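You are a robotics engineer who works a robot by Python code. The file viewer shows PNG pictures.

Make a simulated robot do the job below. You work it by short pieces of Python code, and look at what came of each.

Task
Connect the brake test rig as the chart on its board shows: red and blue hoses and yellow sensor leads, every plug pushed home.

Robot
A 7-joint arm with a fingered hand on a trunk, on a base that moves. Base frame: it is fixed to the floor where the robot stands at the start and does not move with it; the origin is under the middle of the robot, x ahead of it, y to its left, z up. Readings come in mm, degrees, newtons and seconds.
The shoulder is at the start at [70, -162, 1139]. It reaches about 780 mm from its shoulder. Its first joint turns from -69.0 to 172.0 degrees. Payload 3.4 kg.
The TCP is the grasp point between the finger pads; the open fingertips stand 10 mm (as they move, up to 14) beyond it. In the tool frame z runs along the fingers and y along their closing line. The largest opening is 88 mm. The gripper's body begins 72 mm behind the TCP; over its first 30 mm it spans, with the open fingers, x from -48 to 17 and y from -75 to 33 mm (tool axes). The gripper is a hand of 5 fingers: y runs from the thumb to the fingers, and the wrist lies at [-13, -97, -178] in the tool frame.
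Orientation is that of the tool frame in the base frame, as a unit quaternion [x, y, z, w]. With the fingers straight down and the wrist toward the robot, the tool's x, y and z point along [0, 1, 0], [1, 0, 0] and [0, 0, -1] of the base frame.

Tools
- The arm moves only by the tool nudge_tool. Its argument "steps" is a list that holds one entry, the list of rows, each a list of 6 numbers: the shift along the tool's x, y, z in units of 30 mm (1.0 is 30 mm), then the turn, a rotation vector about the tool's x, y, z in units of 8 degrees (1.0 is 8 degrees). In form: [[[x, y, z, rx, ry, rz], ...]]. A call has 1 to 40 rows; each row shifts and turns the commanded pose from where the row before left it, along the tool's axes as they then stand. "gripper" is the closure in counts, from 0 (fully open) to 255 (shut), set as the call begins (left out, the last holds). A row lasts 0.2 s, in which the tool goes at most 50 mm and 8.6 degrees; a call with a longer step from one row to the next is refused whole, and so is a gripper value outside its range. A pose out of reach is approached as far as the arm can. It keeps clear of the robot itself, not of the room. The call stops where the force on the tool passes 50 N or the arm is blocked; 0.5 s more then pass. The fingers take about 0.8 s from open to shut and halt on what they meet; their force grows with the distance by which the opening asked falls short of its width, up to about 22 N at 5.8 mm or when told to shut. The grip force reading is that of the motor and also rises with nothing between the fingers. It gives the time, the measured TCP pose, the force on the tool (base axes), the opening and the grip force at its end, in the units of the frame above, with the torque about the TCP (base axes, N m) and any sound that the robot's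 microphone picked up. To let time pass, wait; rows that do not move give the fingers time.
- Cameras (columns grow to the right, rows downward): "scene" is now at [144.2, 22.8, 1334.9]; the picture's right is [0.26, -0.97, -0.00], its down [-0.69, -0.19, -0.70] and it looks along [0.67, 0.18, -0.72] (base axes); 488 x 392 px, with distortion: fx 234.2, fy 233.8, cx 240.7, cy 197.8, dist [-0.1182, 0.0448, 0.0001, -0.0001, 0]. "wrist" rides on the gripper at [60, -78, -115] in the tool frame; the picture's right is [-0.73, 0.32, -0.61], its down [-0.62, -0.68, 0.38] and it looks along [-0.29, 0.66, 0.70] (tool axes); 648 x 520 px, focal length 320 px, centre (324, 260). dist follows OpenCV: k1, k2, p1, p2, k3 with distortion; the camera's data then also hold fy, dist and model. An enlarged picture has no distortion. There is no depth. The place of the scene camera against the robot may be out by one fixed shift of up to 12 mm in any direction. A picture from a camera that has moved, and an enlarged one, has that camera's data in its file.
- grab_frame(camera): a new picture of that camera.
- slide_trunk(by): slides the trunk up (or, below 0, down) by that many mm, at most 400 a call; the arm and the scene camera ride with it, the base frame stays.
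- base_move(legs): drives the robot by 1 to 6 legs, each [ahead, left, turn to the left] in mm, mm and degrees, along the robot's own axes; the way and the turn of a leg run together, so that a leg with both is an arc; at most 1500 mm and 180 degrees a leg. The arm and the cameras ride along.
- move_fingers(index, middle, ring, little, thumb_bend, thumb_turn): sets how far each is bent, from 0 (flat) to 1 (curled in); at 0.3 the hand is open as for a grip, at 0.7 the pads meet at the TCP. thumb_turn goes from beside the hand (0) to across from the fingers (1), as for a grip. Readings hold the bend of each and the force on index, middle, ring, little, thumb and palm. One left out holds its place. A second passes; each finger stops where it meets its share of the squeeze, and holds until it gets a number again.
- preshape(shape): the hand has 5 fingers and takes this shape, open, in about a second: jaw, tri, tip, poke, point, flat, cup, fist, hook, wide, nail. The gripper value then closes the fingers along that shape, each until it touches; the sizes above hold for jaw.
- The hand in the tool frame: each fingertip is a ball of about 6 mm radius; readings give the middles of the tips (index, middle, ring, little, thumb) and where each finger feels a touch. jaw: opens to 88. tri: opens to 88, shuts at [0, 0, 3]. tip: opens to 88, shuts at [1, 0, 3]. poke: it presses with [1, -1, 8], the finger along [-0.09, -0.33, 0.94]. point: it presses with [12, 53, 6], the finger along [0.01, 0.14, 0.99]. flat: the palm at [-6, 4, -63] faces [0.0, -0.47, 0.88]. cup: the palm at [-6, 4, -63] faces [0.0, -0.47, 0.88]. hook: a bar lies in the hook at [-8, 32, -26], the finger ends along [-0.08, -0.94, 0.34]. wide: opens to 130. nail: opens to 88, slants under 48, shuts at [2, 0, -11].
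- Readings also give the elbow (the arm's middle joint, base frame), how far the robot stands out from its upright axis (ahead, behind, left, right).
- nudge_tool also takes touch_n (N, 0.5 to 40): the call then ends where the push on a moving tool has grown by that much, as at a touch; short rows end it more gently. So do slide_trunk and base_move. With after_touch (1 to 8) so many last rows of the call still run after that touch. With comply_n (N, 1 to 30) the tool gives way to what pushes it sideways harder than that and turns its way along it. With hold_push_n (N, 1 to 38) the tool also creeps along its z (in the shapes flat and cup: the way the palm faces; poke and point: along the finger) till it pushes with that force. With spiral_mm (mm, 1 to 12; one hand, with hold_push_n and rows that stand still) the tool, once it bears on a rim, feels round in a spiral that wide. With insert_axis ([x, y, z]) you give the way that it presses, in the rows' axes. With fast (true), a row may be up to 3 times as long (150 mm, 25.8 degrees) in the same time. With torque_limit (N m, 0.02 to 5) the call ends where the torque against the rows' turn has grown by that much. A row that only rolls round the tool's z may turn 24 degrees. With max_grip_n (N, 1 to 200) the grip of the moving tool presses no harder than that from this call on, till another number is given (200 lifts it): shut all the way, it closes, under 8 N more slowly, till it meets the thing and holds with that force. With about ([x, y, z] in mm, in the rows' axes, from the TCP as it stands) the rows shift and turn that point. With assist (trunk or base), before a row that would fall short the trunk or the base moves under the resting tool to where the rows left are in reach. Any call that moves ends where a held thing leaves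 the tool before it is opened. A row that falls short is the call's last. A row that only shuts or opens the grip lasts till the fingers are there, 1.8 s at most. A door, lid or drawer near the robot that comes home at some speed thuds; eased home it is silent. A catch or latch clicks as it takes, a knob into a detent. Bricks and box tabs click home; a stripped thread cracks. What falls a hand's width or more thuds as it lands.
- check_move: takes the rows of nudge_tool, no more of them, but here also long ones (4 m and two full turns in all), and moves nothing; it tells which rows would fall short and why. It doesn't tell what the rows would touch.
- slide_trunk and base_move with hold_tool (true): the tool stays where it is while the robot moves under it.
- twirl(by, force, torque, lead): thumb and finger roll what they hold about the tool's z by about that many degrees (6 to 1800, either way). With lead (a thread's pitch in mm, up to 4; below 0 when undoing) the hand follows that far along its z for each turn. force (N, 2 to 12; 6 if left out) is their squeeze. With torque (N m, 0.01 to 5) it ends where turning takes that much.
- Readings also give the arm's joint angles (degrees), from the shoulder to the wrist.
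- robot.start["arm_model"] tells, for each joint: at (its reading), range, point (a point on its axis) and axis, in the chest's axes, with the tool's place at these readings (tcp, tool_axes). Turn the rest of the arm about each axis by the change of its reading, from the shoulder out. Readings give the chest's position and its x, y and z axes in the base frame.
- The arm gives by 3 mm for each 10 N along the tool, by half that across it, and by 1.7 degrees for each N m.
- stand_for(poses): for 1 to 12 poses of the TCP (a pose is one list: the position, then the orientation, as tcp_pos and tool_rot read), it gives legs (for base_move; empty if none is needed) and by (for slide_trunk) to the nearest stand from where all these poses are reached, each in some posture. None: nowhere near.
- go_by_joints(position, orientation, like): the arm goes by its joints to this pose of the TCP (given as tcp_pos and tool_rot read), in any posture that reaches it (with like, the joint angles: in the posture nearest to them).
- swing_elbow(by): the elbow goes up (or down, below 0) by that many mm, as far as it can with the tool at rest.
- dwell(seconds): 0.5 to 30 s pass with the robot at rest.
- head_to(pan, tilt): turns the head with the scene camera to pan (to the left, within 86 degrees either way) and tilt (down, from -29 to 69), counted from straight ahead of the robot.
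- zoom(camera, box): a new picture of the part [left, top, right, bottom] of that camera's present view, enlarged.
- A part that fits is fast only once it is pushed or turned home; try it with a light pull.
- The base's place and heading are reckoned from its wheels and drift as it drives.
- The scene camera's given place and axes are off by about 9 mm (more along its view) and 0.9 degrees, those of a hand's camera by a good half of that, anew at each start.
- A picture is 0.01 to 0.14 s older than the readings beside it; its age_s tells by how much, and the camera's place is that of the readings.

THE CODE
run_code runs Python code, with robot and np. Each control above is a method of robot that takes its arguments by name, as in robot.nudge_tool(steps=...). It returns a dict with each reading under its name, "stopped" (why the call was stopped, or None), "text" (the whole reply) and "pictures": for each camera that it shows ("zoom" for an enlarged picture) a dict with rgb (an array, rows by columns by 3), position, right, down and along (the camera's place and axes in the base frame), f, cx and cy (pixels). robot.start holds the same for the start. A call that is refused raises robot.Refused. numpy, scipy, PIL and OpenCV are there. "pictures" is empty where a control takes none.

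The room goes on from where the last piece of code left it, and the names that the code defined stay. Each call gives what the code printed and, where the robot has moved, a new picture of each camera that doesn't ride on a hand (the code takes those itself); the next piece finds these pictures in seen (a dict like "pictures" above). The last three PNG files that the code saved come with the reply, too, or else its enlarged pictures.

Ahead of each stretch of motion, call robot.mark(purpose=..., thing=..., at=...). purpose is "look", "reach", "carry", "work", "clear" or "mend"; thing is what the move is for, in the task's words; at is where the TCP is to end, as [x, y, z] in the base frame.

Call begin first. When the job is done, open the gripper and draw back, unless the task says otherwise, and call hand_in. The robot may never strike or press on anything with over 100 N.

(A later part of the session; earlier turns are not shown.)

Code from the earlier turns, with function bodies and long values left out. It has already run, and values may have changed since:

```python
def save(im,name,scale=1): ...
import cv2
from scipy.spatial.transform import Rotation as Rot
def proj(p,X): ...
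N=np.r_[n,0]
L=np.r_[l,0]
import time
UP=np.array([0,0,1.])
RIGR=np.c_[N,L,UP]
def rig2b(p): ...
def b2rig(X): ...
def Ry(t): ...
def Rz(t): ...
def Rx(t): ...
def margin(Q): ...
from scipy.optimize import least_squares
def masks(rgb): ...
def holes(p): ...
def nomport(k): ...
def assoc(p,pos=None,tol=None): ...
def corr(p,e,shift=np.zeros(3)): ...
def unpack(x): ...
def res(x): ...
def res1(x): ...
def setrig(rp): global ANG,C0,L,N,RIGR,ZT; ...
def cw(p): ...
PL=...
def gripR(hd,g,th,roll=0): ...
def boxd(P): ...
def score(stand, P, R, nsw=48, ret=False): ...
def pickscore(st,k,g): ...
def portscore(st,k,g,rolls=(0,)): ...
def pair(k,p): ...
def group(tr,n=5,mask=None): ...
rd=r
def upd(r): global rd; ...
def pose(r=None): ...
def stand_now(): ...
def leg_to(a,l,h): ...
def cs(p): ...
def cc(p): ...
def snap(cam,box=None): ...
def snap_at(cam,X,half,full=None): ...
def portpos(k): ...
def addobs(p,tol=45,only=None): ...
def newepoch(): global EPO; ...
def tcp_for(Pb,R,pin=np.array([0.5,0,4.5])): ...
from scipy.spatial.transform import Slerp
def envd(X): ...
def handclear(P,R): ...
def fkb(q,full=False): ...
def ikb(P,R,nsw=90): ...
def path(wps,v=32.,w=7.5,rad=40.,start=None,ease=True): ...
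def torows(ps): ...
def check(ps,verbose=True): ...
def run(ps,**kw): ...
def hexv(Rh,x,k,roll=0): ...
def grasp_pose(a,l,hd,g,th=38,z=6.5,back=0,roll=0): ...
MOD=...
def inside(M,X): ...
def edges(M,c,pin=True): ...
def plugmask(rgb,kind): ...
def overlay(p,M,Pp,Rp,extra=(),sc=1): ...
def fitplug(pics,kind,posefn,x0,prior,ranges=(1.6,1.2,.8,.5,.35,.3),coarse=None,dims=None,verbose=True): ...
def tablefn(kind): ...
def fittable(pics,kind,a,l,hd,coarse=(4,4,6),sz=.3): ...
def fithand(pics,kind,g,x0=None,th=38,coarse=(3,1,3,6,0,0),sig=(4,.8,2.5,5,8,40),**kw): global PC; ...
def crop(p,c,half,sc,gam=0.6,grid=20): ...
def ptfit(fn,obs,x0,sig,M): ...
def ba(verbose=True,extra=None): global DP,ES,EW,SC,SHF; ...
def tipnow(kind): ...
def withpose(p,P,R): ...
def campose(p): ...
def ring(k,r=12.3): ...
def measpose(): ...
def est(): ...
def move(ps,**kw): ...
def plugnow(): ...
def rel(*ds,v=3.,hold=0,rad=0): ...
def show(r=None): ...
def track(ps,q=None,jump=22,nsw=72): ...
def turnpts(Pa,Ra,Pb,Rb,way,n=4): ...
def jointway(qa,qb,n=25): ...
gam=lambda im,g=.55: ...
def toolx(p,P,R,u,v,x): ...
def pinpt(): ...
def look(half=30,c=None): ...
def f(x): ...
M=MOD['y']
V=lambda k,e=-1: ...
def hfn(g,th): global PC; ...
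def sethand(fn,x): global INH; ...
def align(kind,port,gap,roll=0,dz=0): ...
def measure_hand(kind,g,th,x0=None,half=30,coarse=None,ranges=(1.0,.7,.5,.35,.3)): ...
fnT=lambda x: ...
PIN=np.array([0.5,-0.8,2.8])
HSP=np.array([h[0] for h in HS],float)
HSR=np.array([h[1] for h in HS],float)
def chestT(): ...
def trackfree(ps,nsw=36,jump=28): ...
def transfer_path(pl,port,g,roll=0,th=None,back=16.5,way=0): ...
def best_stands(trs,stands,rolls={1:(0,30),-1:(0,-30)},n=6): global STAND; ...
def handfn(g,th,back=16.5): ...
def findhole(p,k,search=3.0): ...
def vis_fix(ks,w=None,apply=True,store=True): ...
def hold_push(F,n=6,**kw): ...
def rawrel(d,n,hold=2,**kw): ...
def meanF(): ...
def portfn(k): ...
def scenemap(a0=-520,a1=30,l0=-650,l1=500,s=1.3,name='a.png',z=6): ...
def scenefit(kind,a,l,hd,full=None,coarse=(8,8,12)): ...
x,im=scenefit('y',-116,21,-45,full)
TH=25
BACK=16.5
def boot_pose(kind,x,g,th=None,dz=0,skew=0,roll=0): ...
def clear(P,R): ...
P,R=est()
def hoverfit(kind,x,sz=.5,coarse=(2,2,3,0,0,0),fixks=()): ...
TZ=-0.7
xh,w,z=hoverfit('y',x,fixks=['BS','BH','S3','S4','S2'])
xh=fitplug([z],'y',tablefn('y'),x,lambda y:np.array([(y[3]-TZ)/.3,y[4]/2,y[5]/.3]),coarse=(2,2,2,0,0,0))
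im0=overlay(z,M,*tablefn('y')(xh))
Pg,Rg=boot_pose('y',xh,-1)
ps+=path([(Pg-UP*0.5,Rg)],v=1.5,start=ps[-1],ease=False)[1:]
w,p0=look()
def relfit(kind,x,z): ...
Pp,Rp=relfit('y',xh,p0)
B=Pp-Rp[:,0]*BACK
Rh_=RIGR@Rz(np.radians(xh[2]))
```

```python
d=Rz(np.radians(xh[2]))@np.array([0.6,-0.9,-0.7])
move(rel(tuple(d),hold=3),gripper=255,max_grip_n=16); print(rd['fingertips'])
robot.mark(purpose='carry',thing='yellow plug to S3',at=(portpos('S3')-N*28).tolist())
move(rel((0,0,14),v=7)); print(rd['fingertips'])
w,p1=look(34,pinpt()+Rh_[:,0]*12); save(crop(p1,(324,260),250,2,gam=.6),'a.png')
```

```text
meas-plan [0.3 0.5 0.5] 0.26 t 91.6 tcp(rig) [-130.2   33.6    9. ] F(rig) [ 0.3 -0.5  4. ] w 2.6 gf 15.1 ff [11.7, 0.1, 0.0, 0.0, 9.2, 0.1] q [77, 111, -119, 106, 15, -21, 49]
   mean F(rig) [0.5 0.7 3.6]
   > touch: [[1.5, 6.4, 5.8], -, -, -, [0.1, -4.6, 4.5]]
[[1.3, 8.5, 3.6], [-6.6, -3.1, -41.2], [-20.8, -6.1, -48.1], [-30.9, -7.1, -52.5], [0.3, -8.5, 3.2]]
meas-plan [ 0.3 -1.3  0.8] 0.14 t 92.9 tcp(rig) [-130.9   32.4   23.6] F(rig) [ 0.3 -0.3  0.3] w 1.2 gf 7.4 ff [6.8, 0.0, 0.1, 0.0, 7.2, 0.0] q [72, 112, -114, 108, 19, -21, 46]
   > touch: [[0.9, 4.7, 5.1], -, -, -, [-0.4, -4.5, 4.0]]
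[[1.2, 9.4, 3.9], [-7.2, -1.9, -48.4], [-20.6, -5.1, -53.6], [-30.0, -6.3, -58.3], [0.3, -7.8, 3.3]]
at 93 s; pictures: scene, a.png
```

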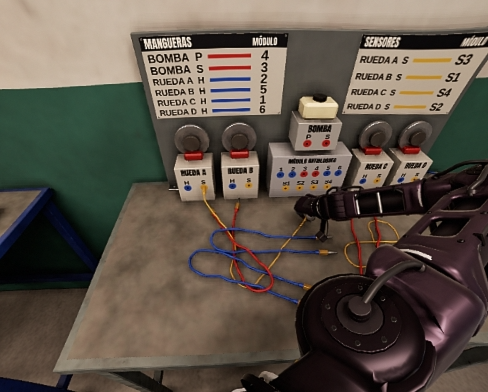

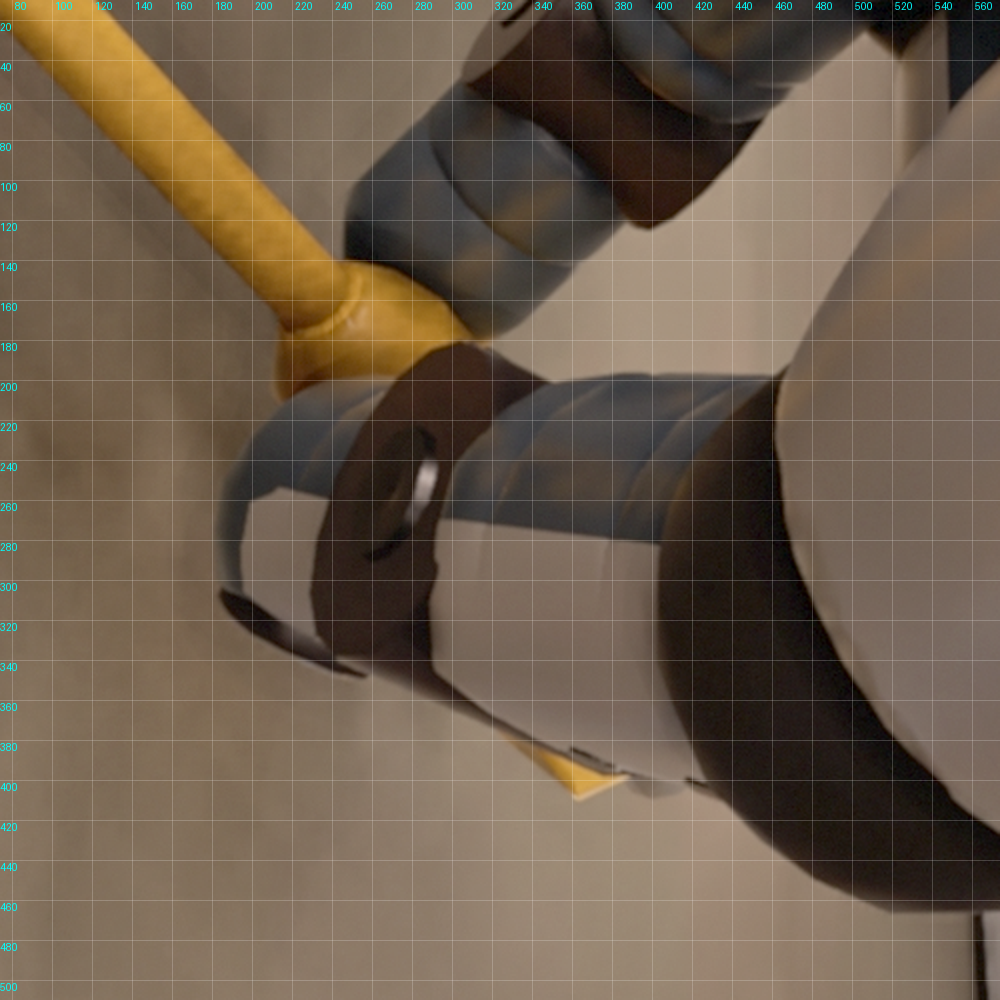

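```python
fn=hfn(-1,TH); full=snap('scene'); p4=snap_at('scene',pinpt(),30,full)
obs=[(p1,'pt',V(3,1),(363,409),.12),(p1,'ln',V(3),(330,381),.15),(p1,'pt',V(3,1)*.55+V(2,1)*.45,(387,398),.5),(p1,'pt',np.array([-23,0,0]),(234,156),.35)]
x=ptfit(fn,obs,[0,0,-2,0,0,0],(3,.5,3,6,10,8),M); sethand(fn,x)
save(np.hstack([gam(overlay(p1,M,*plugnow()),.7),cv2.resize(gam(overlay(p4,M,*plugnow(),sc=3)[438:738,582:882],.7),(520,520))]),'a.png')
```

```text
[ 1.14 -0.27 -2.22 -0.34 -5.59  9.85  0.    0.  ] +- [0.78 0.48 0.64 0.71 1.45 6.33 2.   2.  ] cost 10.9
[-1.7  1.2 -3.5 -0.1  1.  -0.9  0.7  0.4 -0.5 -0.7 -0.1 -0.6  1.2  0.   0. ]
plug axis [ 0.702 -0.705  0.101] centre [-116.2   20.3   19.2] in tool [-14.9   0.4  11.6]
at 93 s; pictures: a.png
```

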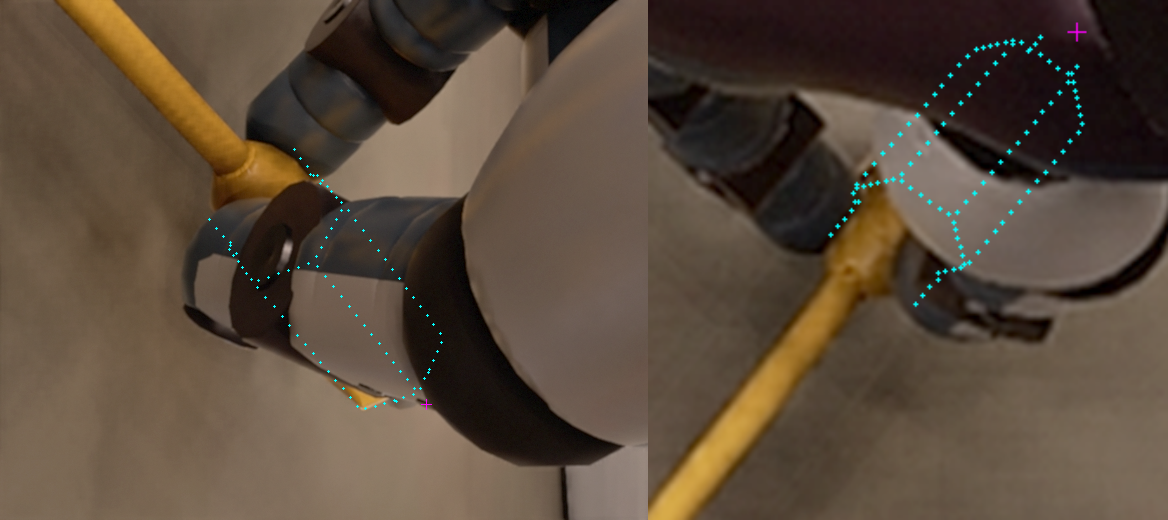

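```python
def ptfit(fn,obs,x0,sig,M,xr=None,quiet=False):
    xr=np.zeros(6) if xr is None else np.array(xr)
    def f(x):
        Pp,Rp=fn(x[:6]);r=[]
        for p,kind,X,uv,sg in obs:
            q=cc(p);pxmm=q['f']/((Pp-q['position'])@q['along']); off=x[6:8]*pxmm if p['cam']=='scene' else 0
            if kind=='pt': r+=list((proj(q,Pp+Rp@X)[0]+off-uv)/pxmm/sg)
            elif kind=='cap':
                c=Pp+Rp@X[0]; r.append((np.linalg.norm(proj(q,c)[0]+off-uv)*((c-q['position'])@q['along'])/q['f']-X[1])/sg)
            else:
                A,B=(X,X+[10,0,0]) if kind=='ln' else X
                a,b=proj(q,np.array([Pp+Rp@A,Pp+Rp@B]))+off; t=(b-a)/np.linalg.norm(b-a); d=np.array(uv)-a; r.append((d[0]*t[1]-d[1]*t[0])/pxmm/sg)
        return np.r_[r,(x[:6]-xr)/np.array(sig),x[6:8]/2.]
    s=least_squares(f,np.r_[x0,0,0]); print(s.x.round(2),'+-',np.sqrt(np.diag(np.linalg.inv(s.jac.T@s.jac))).round(2),'cost',round(s.cost,1))
    if not quiet: print(s.fun.round(1))
    return s.x[:6]
CAP=(np.array([19.3,0,0]),2.4)
obs=[(p1,'pt',V(3,1),(363,409.5),.12),(p1,'seg',(V(3,1),V(4,1)),(328,380),.12),(p1,'seg',(V(3,1),V(2,1)),(387,398.5),.12),(p1,'pt',np.array([-23,0,0]),(234,156),.35),(p1,'cap',CAP,(402,408.5),.25),(p1,'cap',CAP,(388,403),.25)]
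x=ptfit(fn,obs,[0,0,-2,0,0,0],(3,.5,3,6,10,15),M); sethand(fn,x)
save(np.hstack([gam(overlay(p1,M,*plugnow()),.7),cv2.resize(gam(overlay(p4,M,*plugnow(),sc=3)[438:738,582:882],.7),(520,520))]),'a.png')
```

```text
[ 0.97 -0.16 -1.96 -0.28 -3.09 -0.76  0.    0.  ] +- [0.78 0.47 0.62 0.59 0.78 1.32 2.   2.  ] cost 1.2
[-0.1 -0.2 -0.3 -0.2  0.3  0.  -0.7  1.   0.3 -0.3 -0.7 -0.  -0.3 -0.1  0.   0. ]
plug axis [ 0.705 -0.707  0.057] centre [-116.1   20.5   18.8] in tool [-14.6   0.6  11.9]
at 93 s; pictures: a.png
```

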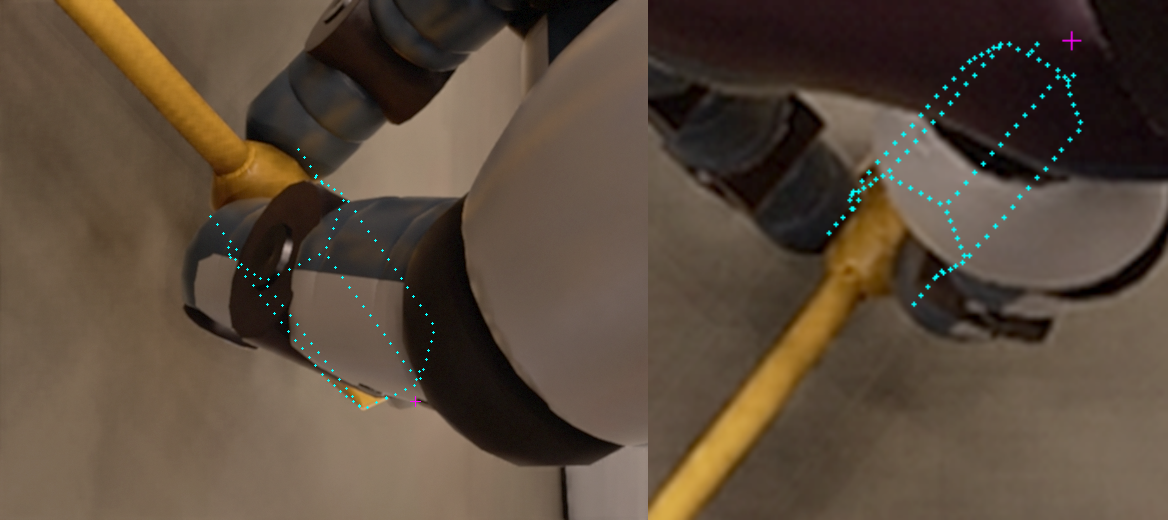

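```python
for roll in (-15,-25,-35):
    Pt,Rt=align('y','S3',18,roll=roll); P,R=est()
    ps=path([(P+UP*18,R),(Pt-N*12+UP*4,Rt),(Pt,Rt),(Pt+N*45,Rt)],v=20,w=7,start=est()); b,q=track(ps); print(roll,round(b),None if q is None else q[-1].round(),clear(Pt+N*28,Rt).min()); check(ps)
```

```text
-15 22 [ 30.  85. -58.  36. -40.  59.  60.] 6
12 rows; hand clearance -10.5 | every row is in reach
-25 -999 [  76.   88. -107.   48.  -52.   51.   72.] 6
12 rows; hand clearance -10.5 | every row is in reach
-35 28 [ 13.  87. -34.  55. 101. -53. -92.] 6
13 rows; hand clearance -10.5 | every row is in reach
at 93 s; pictures: scene
```

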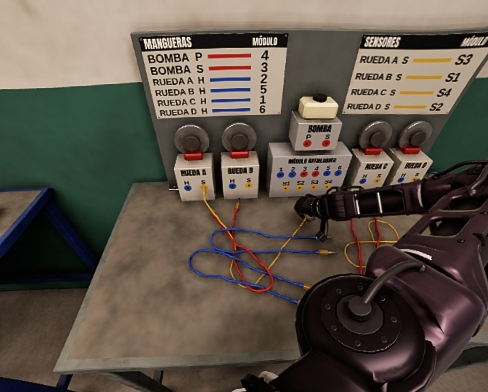

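```python
Pt,Rt=align('y','S3',18,roll=-25); P,R=est()
ps=path([(P+UP*18,R),(Pt-N*12+UP*4,Rt),(Pt,Rt)],v=18,w=7,start=est()); move(ps); print(rd['fingertips'])
w=withpose(snap('wrist'),*est()); vis_fix(['S3','S2','S4','4','5','6','S1'],w)
w,p2=look(34,plugnow()[0]); print('tip',tipnow('y'),b2rig(portpos('S3')))
save(np.hstack([w['rgb'],gam(overlay(p2,M,*plugnow(),extra=[portpos('S3')]),.7)]),'a.png'); save(crop(p2,(324,260),250,2,gam=.6),'b.png')
```

```text
meas-plan [ 0.1 -0.8 -1.3] 0.22 t 95.6 tcp(rig) [-58.7 -24.7  42.2] F(rig) [ 0.3 -0.4  0.3] w 1.4 gf 6.6 ff [7.0, 0.1, 0.0, 0.0, 6.8, 0.0] q [-35, 113, -43, 69, 21, 33, 34]
   > touch: [[1.1, 6.4, 5.2], -, -, -, [0.7, -3.9, 3.7]]
[[1.2, 9.4, 3.9], [-7.2, -1.9, -48.4], [-21.3, -3.8, -54.9], [-30.7, -5.1, -59.0], [0.3, -7.8, 3.3]]
  hole S3 off(l,z) [-0.47 -2.  ] r 3.25 41
  hole S4 off(l,z) [-0.74 -2.16] r 3.29 46
  hole 4 off(l,z) [-0.31 -1.61] r 3.75 46
  fix [1.04 0.61 1.3 ]
tip [-16.92  -25.139  37.95 ] [ -0.    -24.917  37.969]
at 96 s; pictures: scene, a.png, b.png
```

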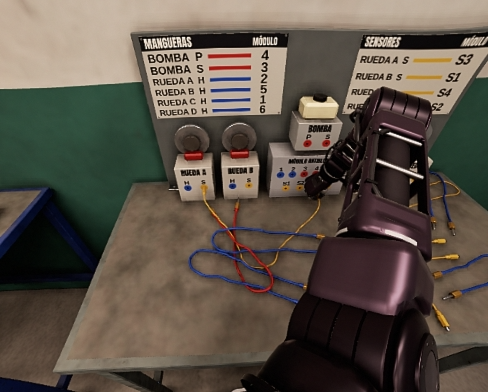

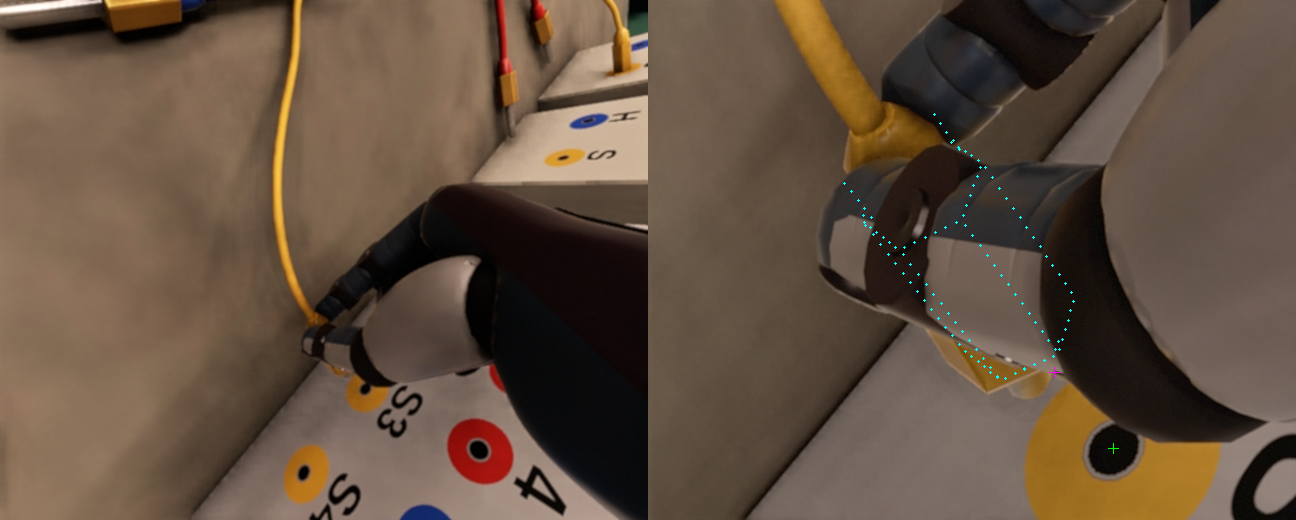

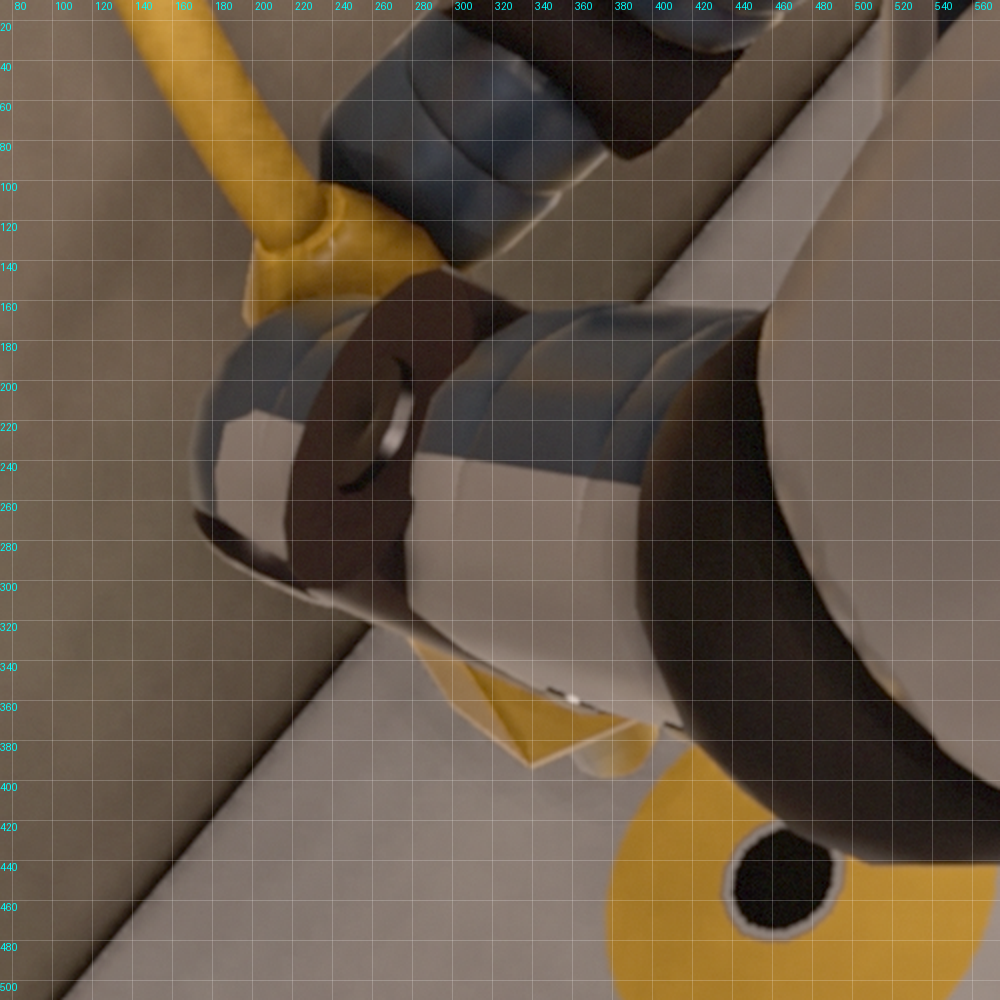

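```python
fn=hfn(-1,TH)
obs=[(p2,'pt',V(3,1),(340,394),.12),(p2,'pt',V(4,1),(301,362),.2),(p2,'ln',V(3),(309,344),.15),(p2,'ln',V(4),(281,331),.15),(p2,'seg',(V(3,1),V(2,1)),(395,371),.12),(p2,'pt',np.array([-23,0,0]),(223,116),.35),
(p2,'cap',CAP,(380,398.5),.2),(p2,'cap',CAP,(362,388),.25),(p2,'cap',CAP,(401,380),.25)]
x=ptfit(fn,obs,x,(3,.5,3,6,10,15),M); sethand(fn,x); print('tip',tipnow('y'))
pz=withpose(snap_at('wrist',portpos('AS')-N*12,35,w),*est())
save(np.hstack([gam(overlay(p2,M,*plugnow()),.7),overlay(pz,M,*portfn('AS')([0,0,0,0,0,-21]))]),'a.png')
```

```text
[ 0.77 -0.28 -1.69 -4.07 -1.01 -2.01  0.    0.  ] +- [0.76 0.45 0.57 0.54 0.61 0.97 2.   2.  ] cost 3.3
[-0.3 -0.3 -0.2  0.2  0.3  0.3 -0.8  1.1  0.5 -0.8  0.4 -1.4  0.3 -0.6 -0.6 -0.7 -0.1 -0.1  0.   0. ]
plug axis [ 0.997 -0.076 -0.008] centre [-39.  -26.4  38.2] in tool [-14.3  -0.7  12.2]
tip [-17.217 -28.016  38.065]
at 96 s; pictures: a.png
```

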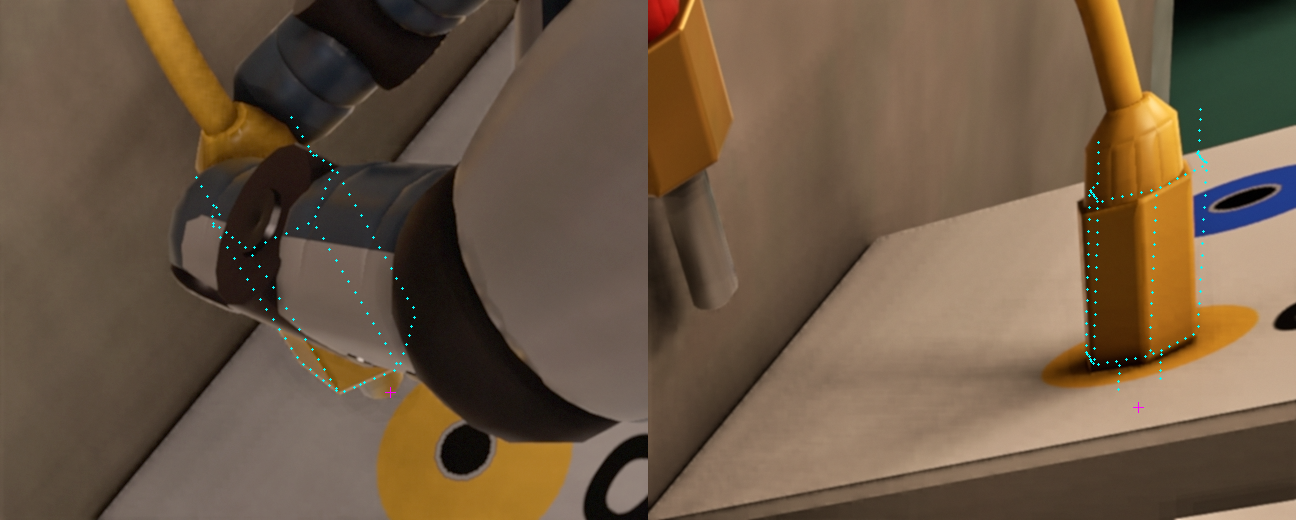

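```python
Pt,Rt=align('y','S3',3); ps=path([(Pt,Rt)],v=5,w=2,start=est(),ease=False)
if check(ps): move(ps,touch_n=3)
print(rd['fingertips'])
w=withpose(snap('wrist'),*est()); vis_fix(['S3','S4','4','5'],w)
w,p2=look(34,plugnow()[0]); print('tip',tipnow('y'),b2rig(portpos('S3')))
p2o=dict(p2); p2o['rgb']=overlay(p2,M,*plugnow(),extra=[portpos('S3')]); save(crop(p2o,(370,360),120,4,gam=.6),'b.png')
```

```text
3 rows; hand clearance 22.6 | every row is in reach
meas-plan [0.2 1.6 0.2] 0.16 t 97.0 tcp(rig) [-43.2 -22.3  44. ] F(rig) [-0.1  0.7  0.2] w 1.4 gf 7.2 ff [7.0, 0.0, 0.0, 0.0, 6.7, 0.0] q [-40, 111, -38, 62, 18, 37, 34]
   > touch: [[1.4, 7.1, 5.0], -, -, -, [0.3, -4.4, 3.3]]
[[1.2, 9.4, 3.9], [-7.2, -1.9, -48.4], [-21.3, -3.8, -54.9], [-30.7, -5.1, -59.0], [0.3, -7.8, 3.3]]
  hole S3 off(l,z) [ 0.21 -1.02] r 3.3 37
  hole S4 off(l,z) [-0.04 -1.08] r 3.29 46
  hole 4 off(l,z) [ 0.4  -0.73] r 3.75 46
  fix [ 0.75 -0.06  0.45]
tip [ -2.184 -24.339  38.449] [ -0.    -24.917  37.969]
at 97 s; pictures: scene, b.png
```

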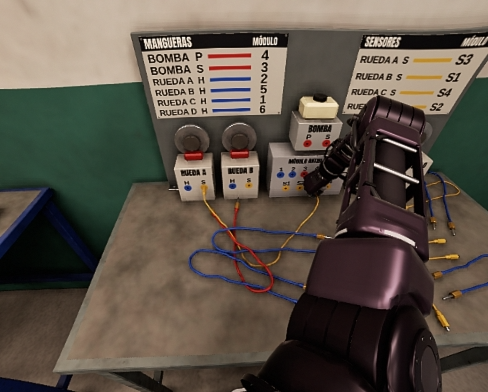

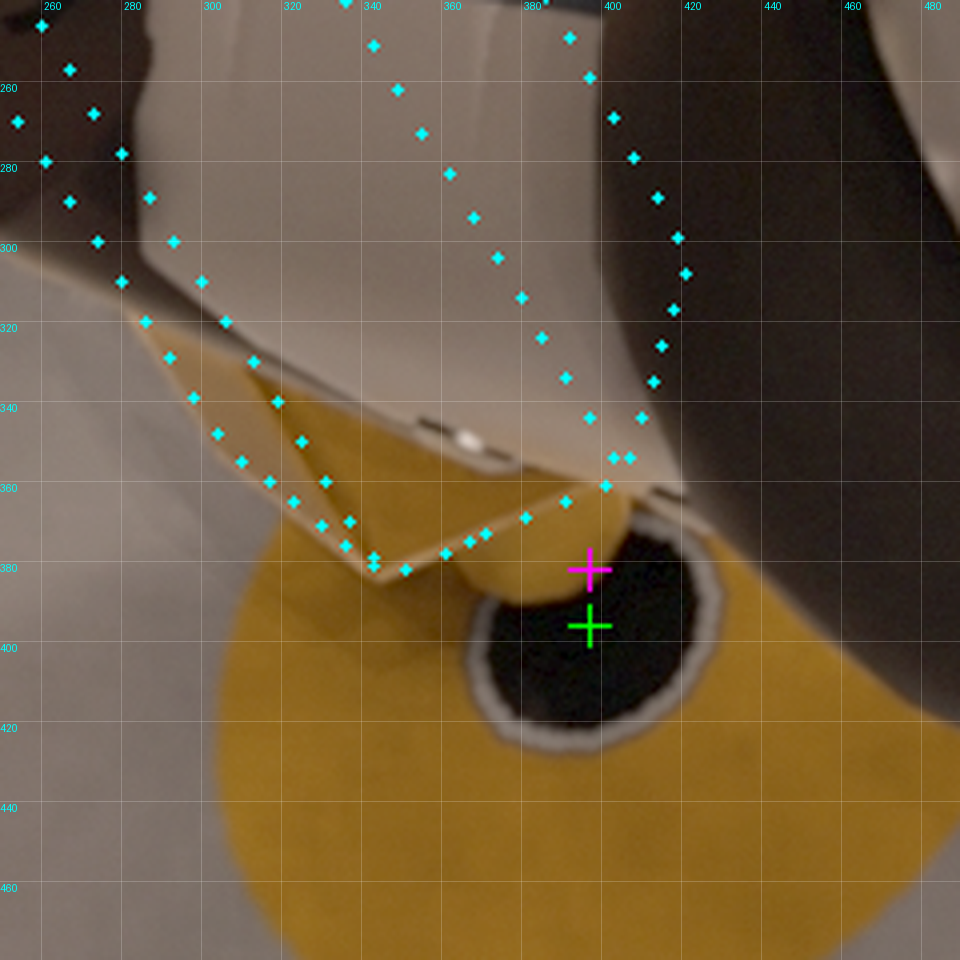

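```python
robot.mark(purpose='work',thing='push yellow plug into S3',at=(est()[0]+N*12).tolist())
e=b2rig(portpos('S3'))-tipnow('y')
move(rel((0.6,e[1],e[2]),(9,e[1],e[2]),v=1.2),touch_n=3); print('tip',tipnow('y'),rd['fingertips'])
w=withpose(snap('wrist'),*est()); vis_fix(['S4','4','5'],w)
w,p2=look(34,plugnow()[0]); print('tip',tipnow('y'),b2rig(portpos('S3')))
p2o=dict(p2); p2o['rgb']=overlay(p2,M,*plugnow(),extra=[portpos('S3')]); save(crop(p2o,(330,280),200,2,gam=.6),'b.png')
```

```text
STOPPED: stopped in row 6: the force on the tool changed by as much as was asked; the commanded pose now lies on the row's line, as far along as the tool got
meas-plan [-7.4  0.2 -0.5] 0.14 t 98.7 tcp(rig) [-40.7 -23.9  43.2] F(rig) [-0.8 -1.1  0.3] w 2.5 gf 13.4 ff [12.0, 0.0, 0.1, 0.0, 13.3, 0.0] q [-42, 111, -36, 61, 17, 38, 34]
   > touch: [[3.0, 5.5, 3.4], -, -, -, [0.1, -3.6, 3.8]]
tip [ -0.614 -24.774  37.548] [[3.2, 7.0, 3.6], [-6.4, -1.4, -50.1], [-21.3, -3.8, -54.9], [-30.7, -5.1, -59.0], [0.3, -8.0, 2.2]]
  hole S4 off(l,z) [ 0.37 -2.01] r 3.31 45
  hole 4 off(l,z) [ 1.21 -1.07] r 3.79 46
  fix [ 1.74 -0.55  0.5 ]
tip [  1.127 -25.326  38.048] [ -0.    -24.917  37.969]
at 99 s; pictures: scene, b.png
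```

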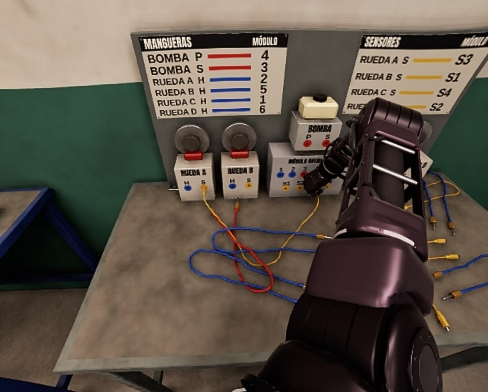

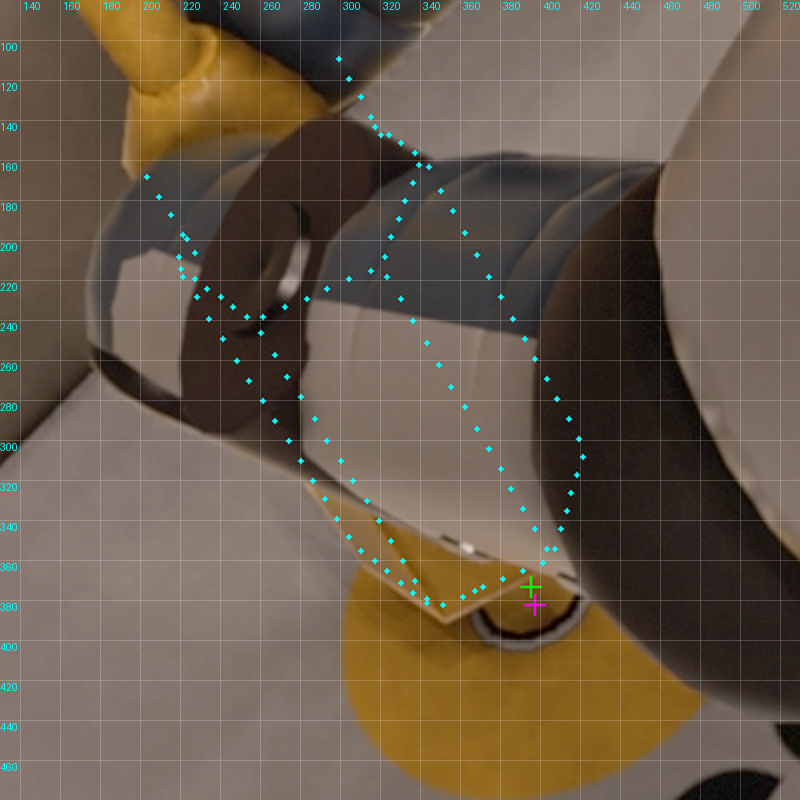

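```python
hold_push(17,n=12,gripper=255,max_grip_n=16); print('tip',tipnow('y'),rd['fingertips'])
w,p2=look(34,plugnow()[0]); save(np.hstack([w['rgb'],gam(p2['rgb'],.7)]),'a.png')
```

```text
meas-plan [ 8.3  0.7 -0.9] 0.5 t 101.5 tcp(rig) [-30.6 -23.8  42.6] F(rig) [-12.6   1.4   1.1] w 2.0 gf 16.4 ff [17.5, 0.0, 0.0, 0.1, 17.1, 0.0] q [-49, 110, -28, 54, 16, 42, 37]
   mean F(rig) [-11.4   1.4   0.4]
   > touch: [[0.6, 5.5, 4.5], -, -, -, [1.6, -3.9, 4.0]]
   > heard: snap
tip [  9.352 -24.485  36.84 ] [[1.4, 8.0, 3.5], [-6.4, -1.4, -50.1], [-21.3, -3.8, -54.9], [-30.7, -5.1, -59.0], [1.6, -6.6, 2.5]]
at 102 s; pictures: scene, a.png
```

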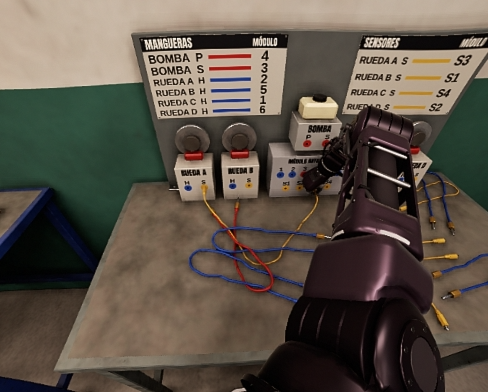

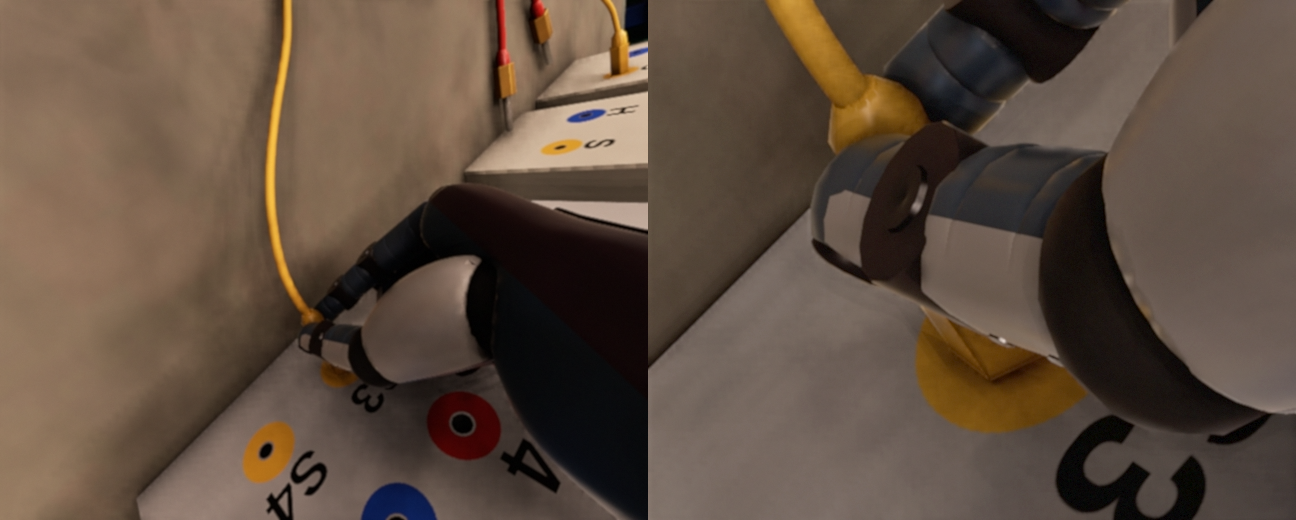

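```python
def pullcheck(name,pull=2.5):
    robot.mark(purpose='work',thing='light pull on the plug in '+name,at=(est()[0]-N*2).tolist())
    F=-(np.array(rd['ft_force'])@N); a0=b2rig(est()[0])[0]
    r=rawrel((-22,0,0),14,hold=0,touch_n=float(max(F,0)+pull)); print('   hand went back',round(a0-b2rig(est()[0])[0],1)); return r
pullcheck('S3')
w,p2=look(34,plugnow()[0]); save(np.hstack([w['rgb'],gam(p2['rgb'],.7)]),'a.png')
```

```text
STOPPED: stopped in row 11: the held thing left the tool; the commanded pose is now the measured one
t 104.2 tcp(rig) [-40.  -23.5  41.9] F(rig) [-0.3 -0.3  0.5] w 2.3 gf 16.5 ff [0.0, 0.0, 0.0, 0.1, 0.0, 0.0] q [-41, 111, -36, 60, 17, 38, 34]
   hand went back 10.1
at 104 s; pictures: scene, a.png
```

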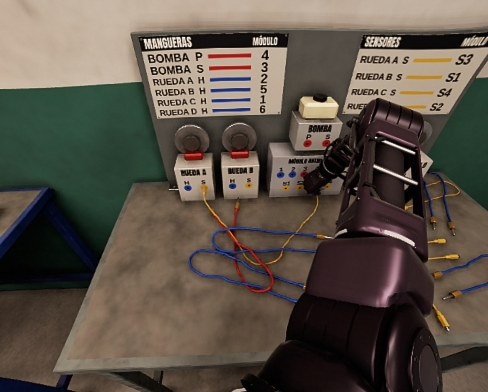

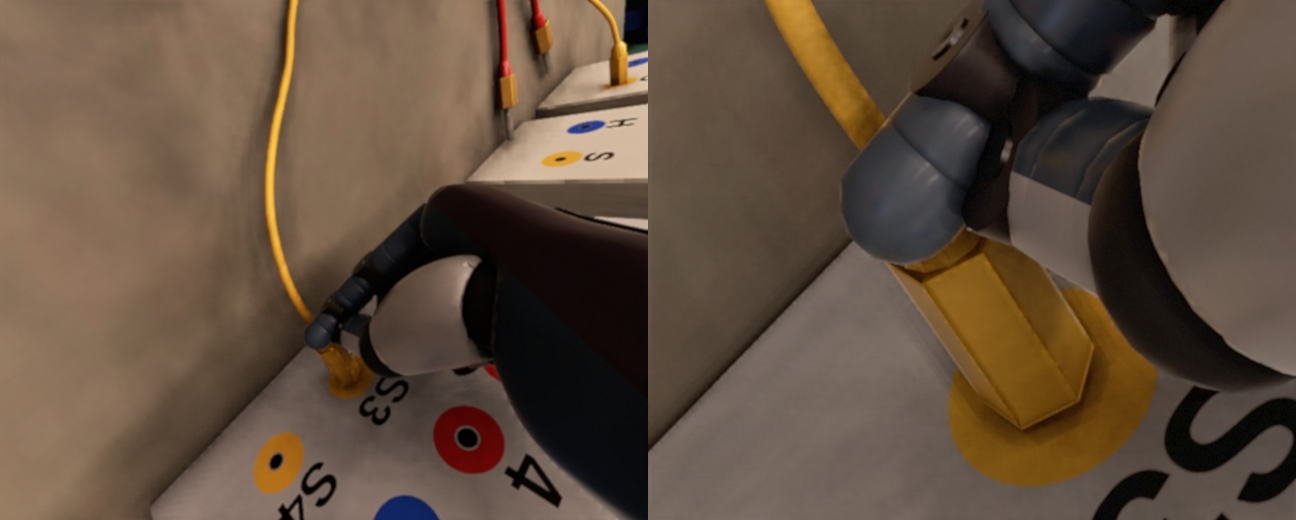

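```python
robot.mark(purpose='clear',thing='plug in S3',at=(est()[0]+RIGR@np.array([-70,0,110.])).tolist())
move(rel((-3,0,4),(-8,0,22),(-70,0,110),v=22,rad=15),gripper=178); print(rd['fingertips'])
full=scenemap()
```

```text
meas-plan [-0.6 -2.1 -0.4] 0.1 t 105.9 tcp(rig) [-111.6  -24.6  152.1] F(rig) [-0.1 -0.5  0.8] w 27.7 gf 0.1 ff [0.0, 0.0, 0.0, 0.0, 0.0, 0.1] q [-10, 131, -66, 89, 23, 36, 28]
[[0.5, 19.2, 3.3], [-8.0, -3.2, -39.9], [-20.9, -6.6, -45.7], [-30.1, -6.6, -52.1], [-0.4, -20.0, 2.1]]
at 106 s; pictures: scene, a.png
```

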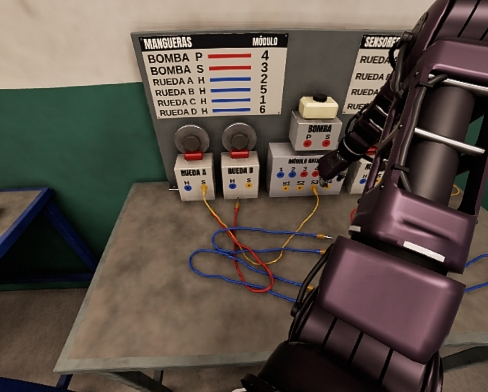

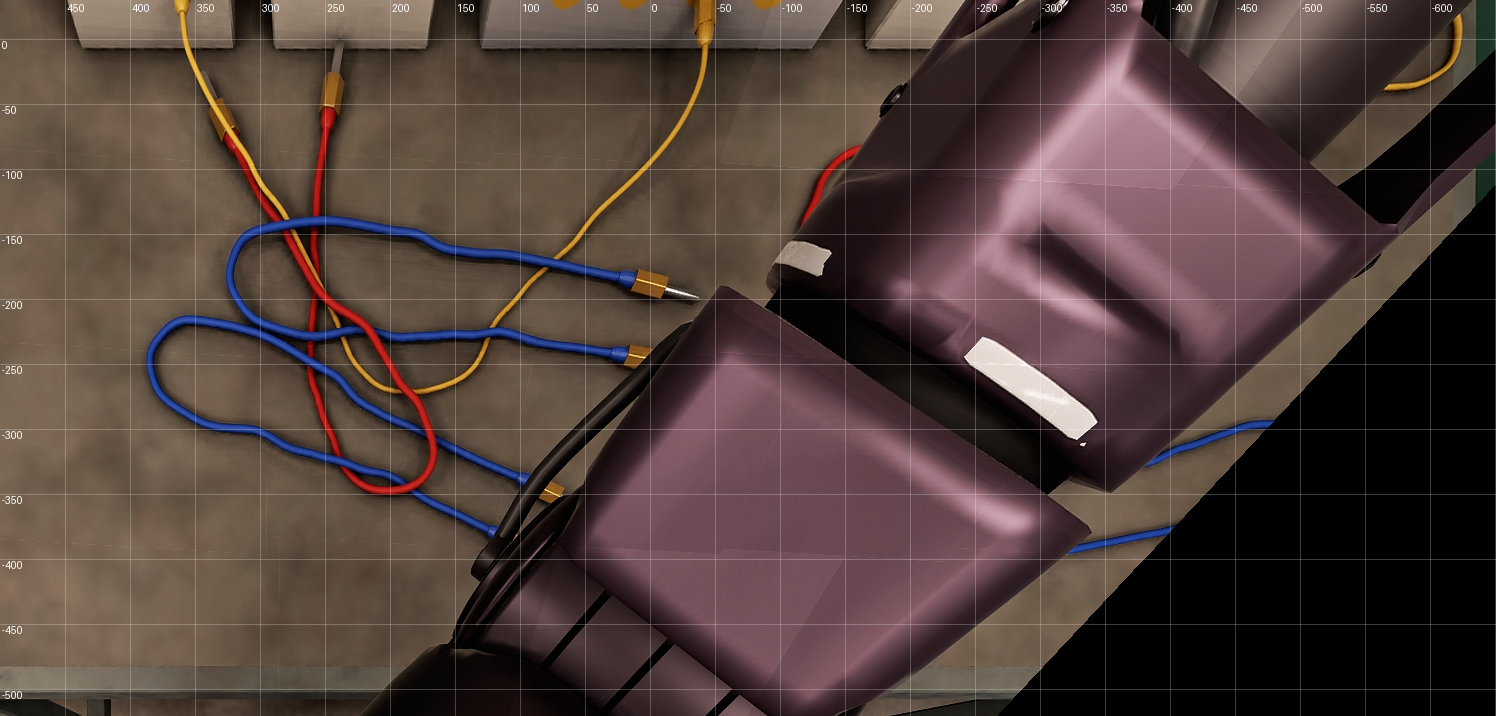

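```python
TH=30; BACK=15.3; t=time.time()
ST=[(a,l,h,z) for a in (-675,-730) for l in (-300,-225,-150,-75) for h in (30,47,60,75) for z in (260,340,420)]
o=best_stands([(PL['Y4b'],'BS',(1,))],ST,rolls={1:(0,25,45)},n=6)
o=best_stands([(PL['Y4b'],'S1',(1,)),(PL['Y4a'],'S1',(1,))],ST,rolls={1:(0,25,45)},n=6)
ST2=[(a,l,h,z) for a in (-675,-730) for l in (-150,-75,0,75,150) for h in (15,30,47,60,75) for z in (260,340,420,500)]
o=best_stands([(PL['Y2a'],'S4',(1,-1)),(PL['Y2b'],'CS',(1,-1))],ST2,n=6)
o=best_stands([(PL['Y3a'],'DS',(1,-1)),(PL['Y3b'],'S2',(1,-1))],ST2,n=6)
print(time.time()-t)
```

```text
(-730, -150, 60, 340) 14 [(14, 1, 45, [-102, -67, -87], [-92, 56, 0])]
(-675, -225, 60, 340) 12 [(12, 1, 45, [-106, -46, -109], [-87, 58, 4])]
(-675, -75, 60, 260) 11 [(11, 1, 45, [-144, -62, -78], [-89, 51, 22])]
(-675, -150, 75, 260) 8 [(8, 1, 45, [-153, -53, -75], [-81, 47, 20])]
(-675, -150, 75, 420) 7 [(7, 1, 45, [-105, -70, -89], [-80, -41, 104])]
(-730, -150, 60, 260) 6 [(6, 1, 45, [-102, -72, -87], [-113, -53, 124])]
(-730, -300, 60, 260) 17 [(17, 1, 45, [-86, -60, -98], [-118, -54, 133]), (18, 1, 45, [-97, -52, -84], [-118, -54, 133])]
(-675, -150, 60, 260) 17 [(17, 1, 45, [-129, -51, -89], [-95, 45, 26]), (19, 1, 45, [-131, -53, -79], [-95, 45, 26])]
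(-730, -150, 60, 260) 14 [(14, 1, 45, [-130, -57, -79], [-73, 35, 6]), (14, 1, 45, [-141, -60, -64], [-73, 35, 6])]
(-730, -300, 75, 340) 13 [(13, 1, 45, [-83, -65, -99], [-94, -49, 119]), (16, 1, 45, [-86, -63, -84], [-94, -49, 119])]
(-730, -225, 60, 260) 13 [(13, 1, 45, [-95, -64, -94], [-111, -43, 110]), (17, 1, 45, [-106, -59, -79], [-111, -43, 110])]
(-730, -225, 75, 260) 13 [(15, 1, 45, [-138, -48, -76], [-81, 45, 8]), (13, 1, 45, [-151, -51, -61], [-81, 45, 8])]
(-730, 75, 30, 500) 15 [(22, 1, 0, [142, -55, -101], [-72, -52, 118]), (15, 1, 0, [141, -66, -107], [-40, -46, 104])]
(-675, 75, 15, 500) 15 [(15, 1, 30, [123, -56, -87], [32, -59, 150]), (21, 1, 30, [132, -60, -99], [65, -38, 128])]
(-730, 0, 30, 500) 15 [(15, 1, 30, [133, -47, -86], [33, -57, 150]), (20, 1, 30, [131, -56, -92], [57, -44, 128])]
(-730, 0, 47, 340) 15 [(15, 1, 30, [-140, -49, -158], [-74, -42, 44]), (25, 1, 30, [6, 49, 48], [79, -46, 138])]
(-730, -75, 47, 340) 14 [(14, 1, 30, [-144, -33, -145], [-84, -35, 58]), (18, 1, 30, [-146, -42, -150], [-108, 49, -25])]
(-730, -150, 75, 420) 14 [(14, -1, 0, [-90, 64, 2], [71, 29, -2]), (14, -1, -30, [98, 66, -149], [80, 31, -4])]
(-730, -150, 75, 340) 26 [(26, 1, 0, [-8, 55, 3], [-50, -3, -28]), (28, 1, 30, [-12, 44, 8], [91, 42, -100])]
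(-675, -75, 75, 340) 25 [(31, 1, 0, [-3, 43, -9], [-50, -23, -20]), (25, 1, 0, [15, 33, -24], [64, 33, -85])]
(-675, -150, 75, 340) 23 [(24, 1, 30, [-13, 43, 7], [-74, -50, 11]), (23, 1, 0, [2, 31, -4], [32, 36, -55])]
(-675, -75, 30, 500) 23 [(23, -1, -30, [-14, -51, 5], [112, -35, -120]), (24, -1, 0, [-19, -52, 20], [79, -25, -71])]
(-730, -75, 60, 260) 23 [(23, 1, 0, [5, 57, -15], [-84, -25, 18]), (24, 1, 30, [2, 46, -14], [80, 40, -106])]
(-730, -150, 75, 260) 22 [(22, 1, 0, [5, 58, -12], [-85, -23, 18]), (30, 1, 0, [2, 47, -10], [30, 46, -61])]
75.92065167427063
at 106 s; pictures: none, as the robot has not moved
```

```python
t=time.time()
ST=[(a,l,h,z) for a in (-675,-730) for l in (-375,-300,-225,-150,-75) for h in (15,30,47,60,75) for z in (260,340,420)]
o=best_stands([(PL['Y4b'],'S2',(1,)),((-60,-316,108),'DS',(1,))],ST,rolls={1:(0,25,45)},n=8)
ST2=[(a,l,h,z) for a in (-675,-730) for l in (0,75,150,225,300) for h in (15,30,47,60) for z in (340,420,500)]
o=best_stands([(PL['Y3a'],'CS',(-1,)),(PL['Y3b'],'S4',(-1,))],ST2,n=5)
o=best_stands([(PL['Y2a'],'S1',(1,-1)),(PL['Y2b'],'BS',(1,-1))],ST2,n=5)
print(time.time()-t)
```

```text
(-730, -375, 75, 340) 22 [(22, 1, 45, [-80, -54, -105], [-110, -47, 131]), (27, 1, 45, [-99, -39, -95], [-61, 12, -34])]
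(-675, -75, 47, 260) 21 [(21, 1, 45, [-141, -55, -80], [-101, 42, 21]), (22, 1, 45, [-142, -56, -75], [-139, -37, 41])]
(-730, -300, 75, 340) 19 [(19, 1, 45, [-98, -52, -99], [-106, 56, 8]), (25, 1, 45, [-93, -57, -91], [-98, -34, 27])]
(-730, -150, 60, 260) 19 [(19, 1, 45, [-130, -57, -79], [-91, 45, 9]), (23, 1, 45, [-131, -59, -72], [-110, -51, 38])]
(-730, -300, 60, 340) 18 [(18, 1, 45, [-98, -42, -103], [-103, -44, 118]), (31, 1, 45, [-126, -30, -84], [-80, 24, -31])]
(-730, -225, 60, 340) 18 [(18, 1, 45, [-94, -60, -97], [-85, -44, 93]), (30, 1, 45, [-127, -44, -81], [-124, -24, 38])]
(-730, -300, 60, 260) 17 [(17, 1, 45, [-86, -60, -98], [-117, -44, 118]), (26, 1, 0, [-96, -51, -90], [-96, -33, 53])]
(-730, -375, 75, 260) 17 [(17, 1, 45, [-78, -65, -98], [-112, -52, 125]), (20, 1, 25, [-86, -55, -90], [-96, -33, 42])]
(-675, 75, 15, 500) 33 [(33, -1, -30, [-2, -39, 36], [121, -36, -123]), (35, -1, 0, [5, -40, -8], [127, -41, -127])]
(-675, 75, 30, 500) 33 [(33, -1, -30, [14, -37, -21], [92, -43, -118]), (33, -1, 0, [15, -36, -20], [116, -41, -122])]
(-675, 0, 30, 500) 30 [(30, -1, -30, [-2, -44, -2], [84, -36, -92]), (30, -1, 0, [-4, -42, 2], [108, -32, -107])]
(-675, 150, 15, 420) 29 [(31, -1, -30, [23, -42, -4], [111, -51, -128]), (29, -1, 0, [25, -48, -23], [126, -47, -121])]
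(-730, 0, 47, 500) 27 [(31, -1, -30, [7, -40, -11], [81, -48, -120]), (27, -1, -30, [6, -39, -8], [75, -34, -70])]
(-730, 150, 60, 340) 19 [(19, -1, -30, [-107, 30, -22], [101, -26, -62]), (22, -1, -30, [-97, 21, -36], [90, -32, -39])]
(-675, 225, 47, 340) 18 [(18, -1, -30, [-120, 43, -26], [85, -29, -55]), (22, -1, -30, [-114, 24, -30], [76, -30, -25])]
(-730, 150, 47, 340) 15 [(15, -1, -30, [-68, -11, -37], [108, 55, 10]), (16, -1, -30, [-97, 19, -29], [102, 49, 29])]
(-730, 225, 47, 340) 15 [(15, -1, -30, [-103, 36, -36], [17, 15, 41]), (16, -1, -30, [-24, 4, -102], [108, 56, 18])]
(-675, 300, 30, 340) 14 [(16, -1, -30, [-111, 35, -34], [108, 59, -7]), (14, -1, -30, [-93, 18, -49], [109, 53, 4])]
42.16751670837402
at 106 s; pictures: none, as the robot has not moved
```

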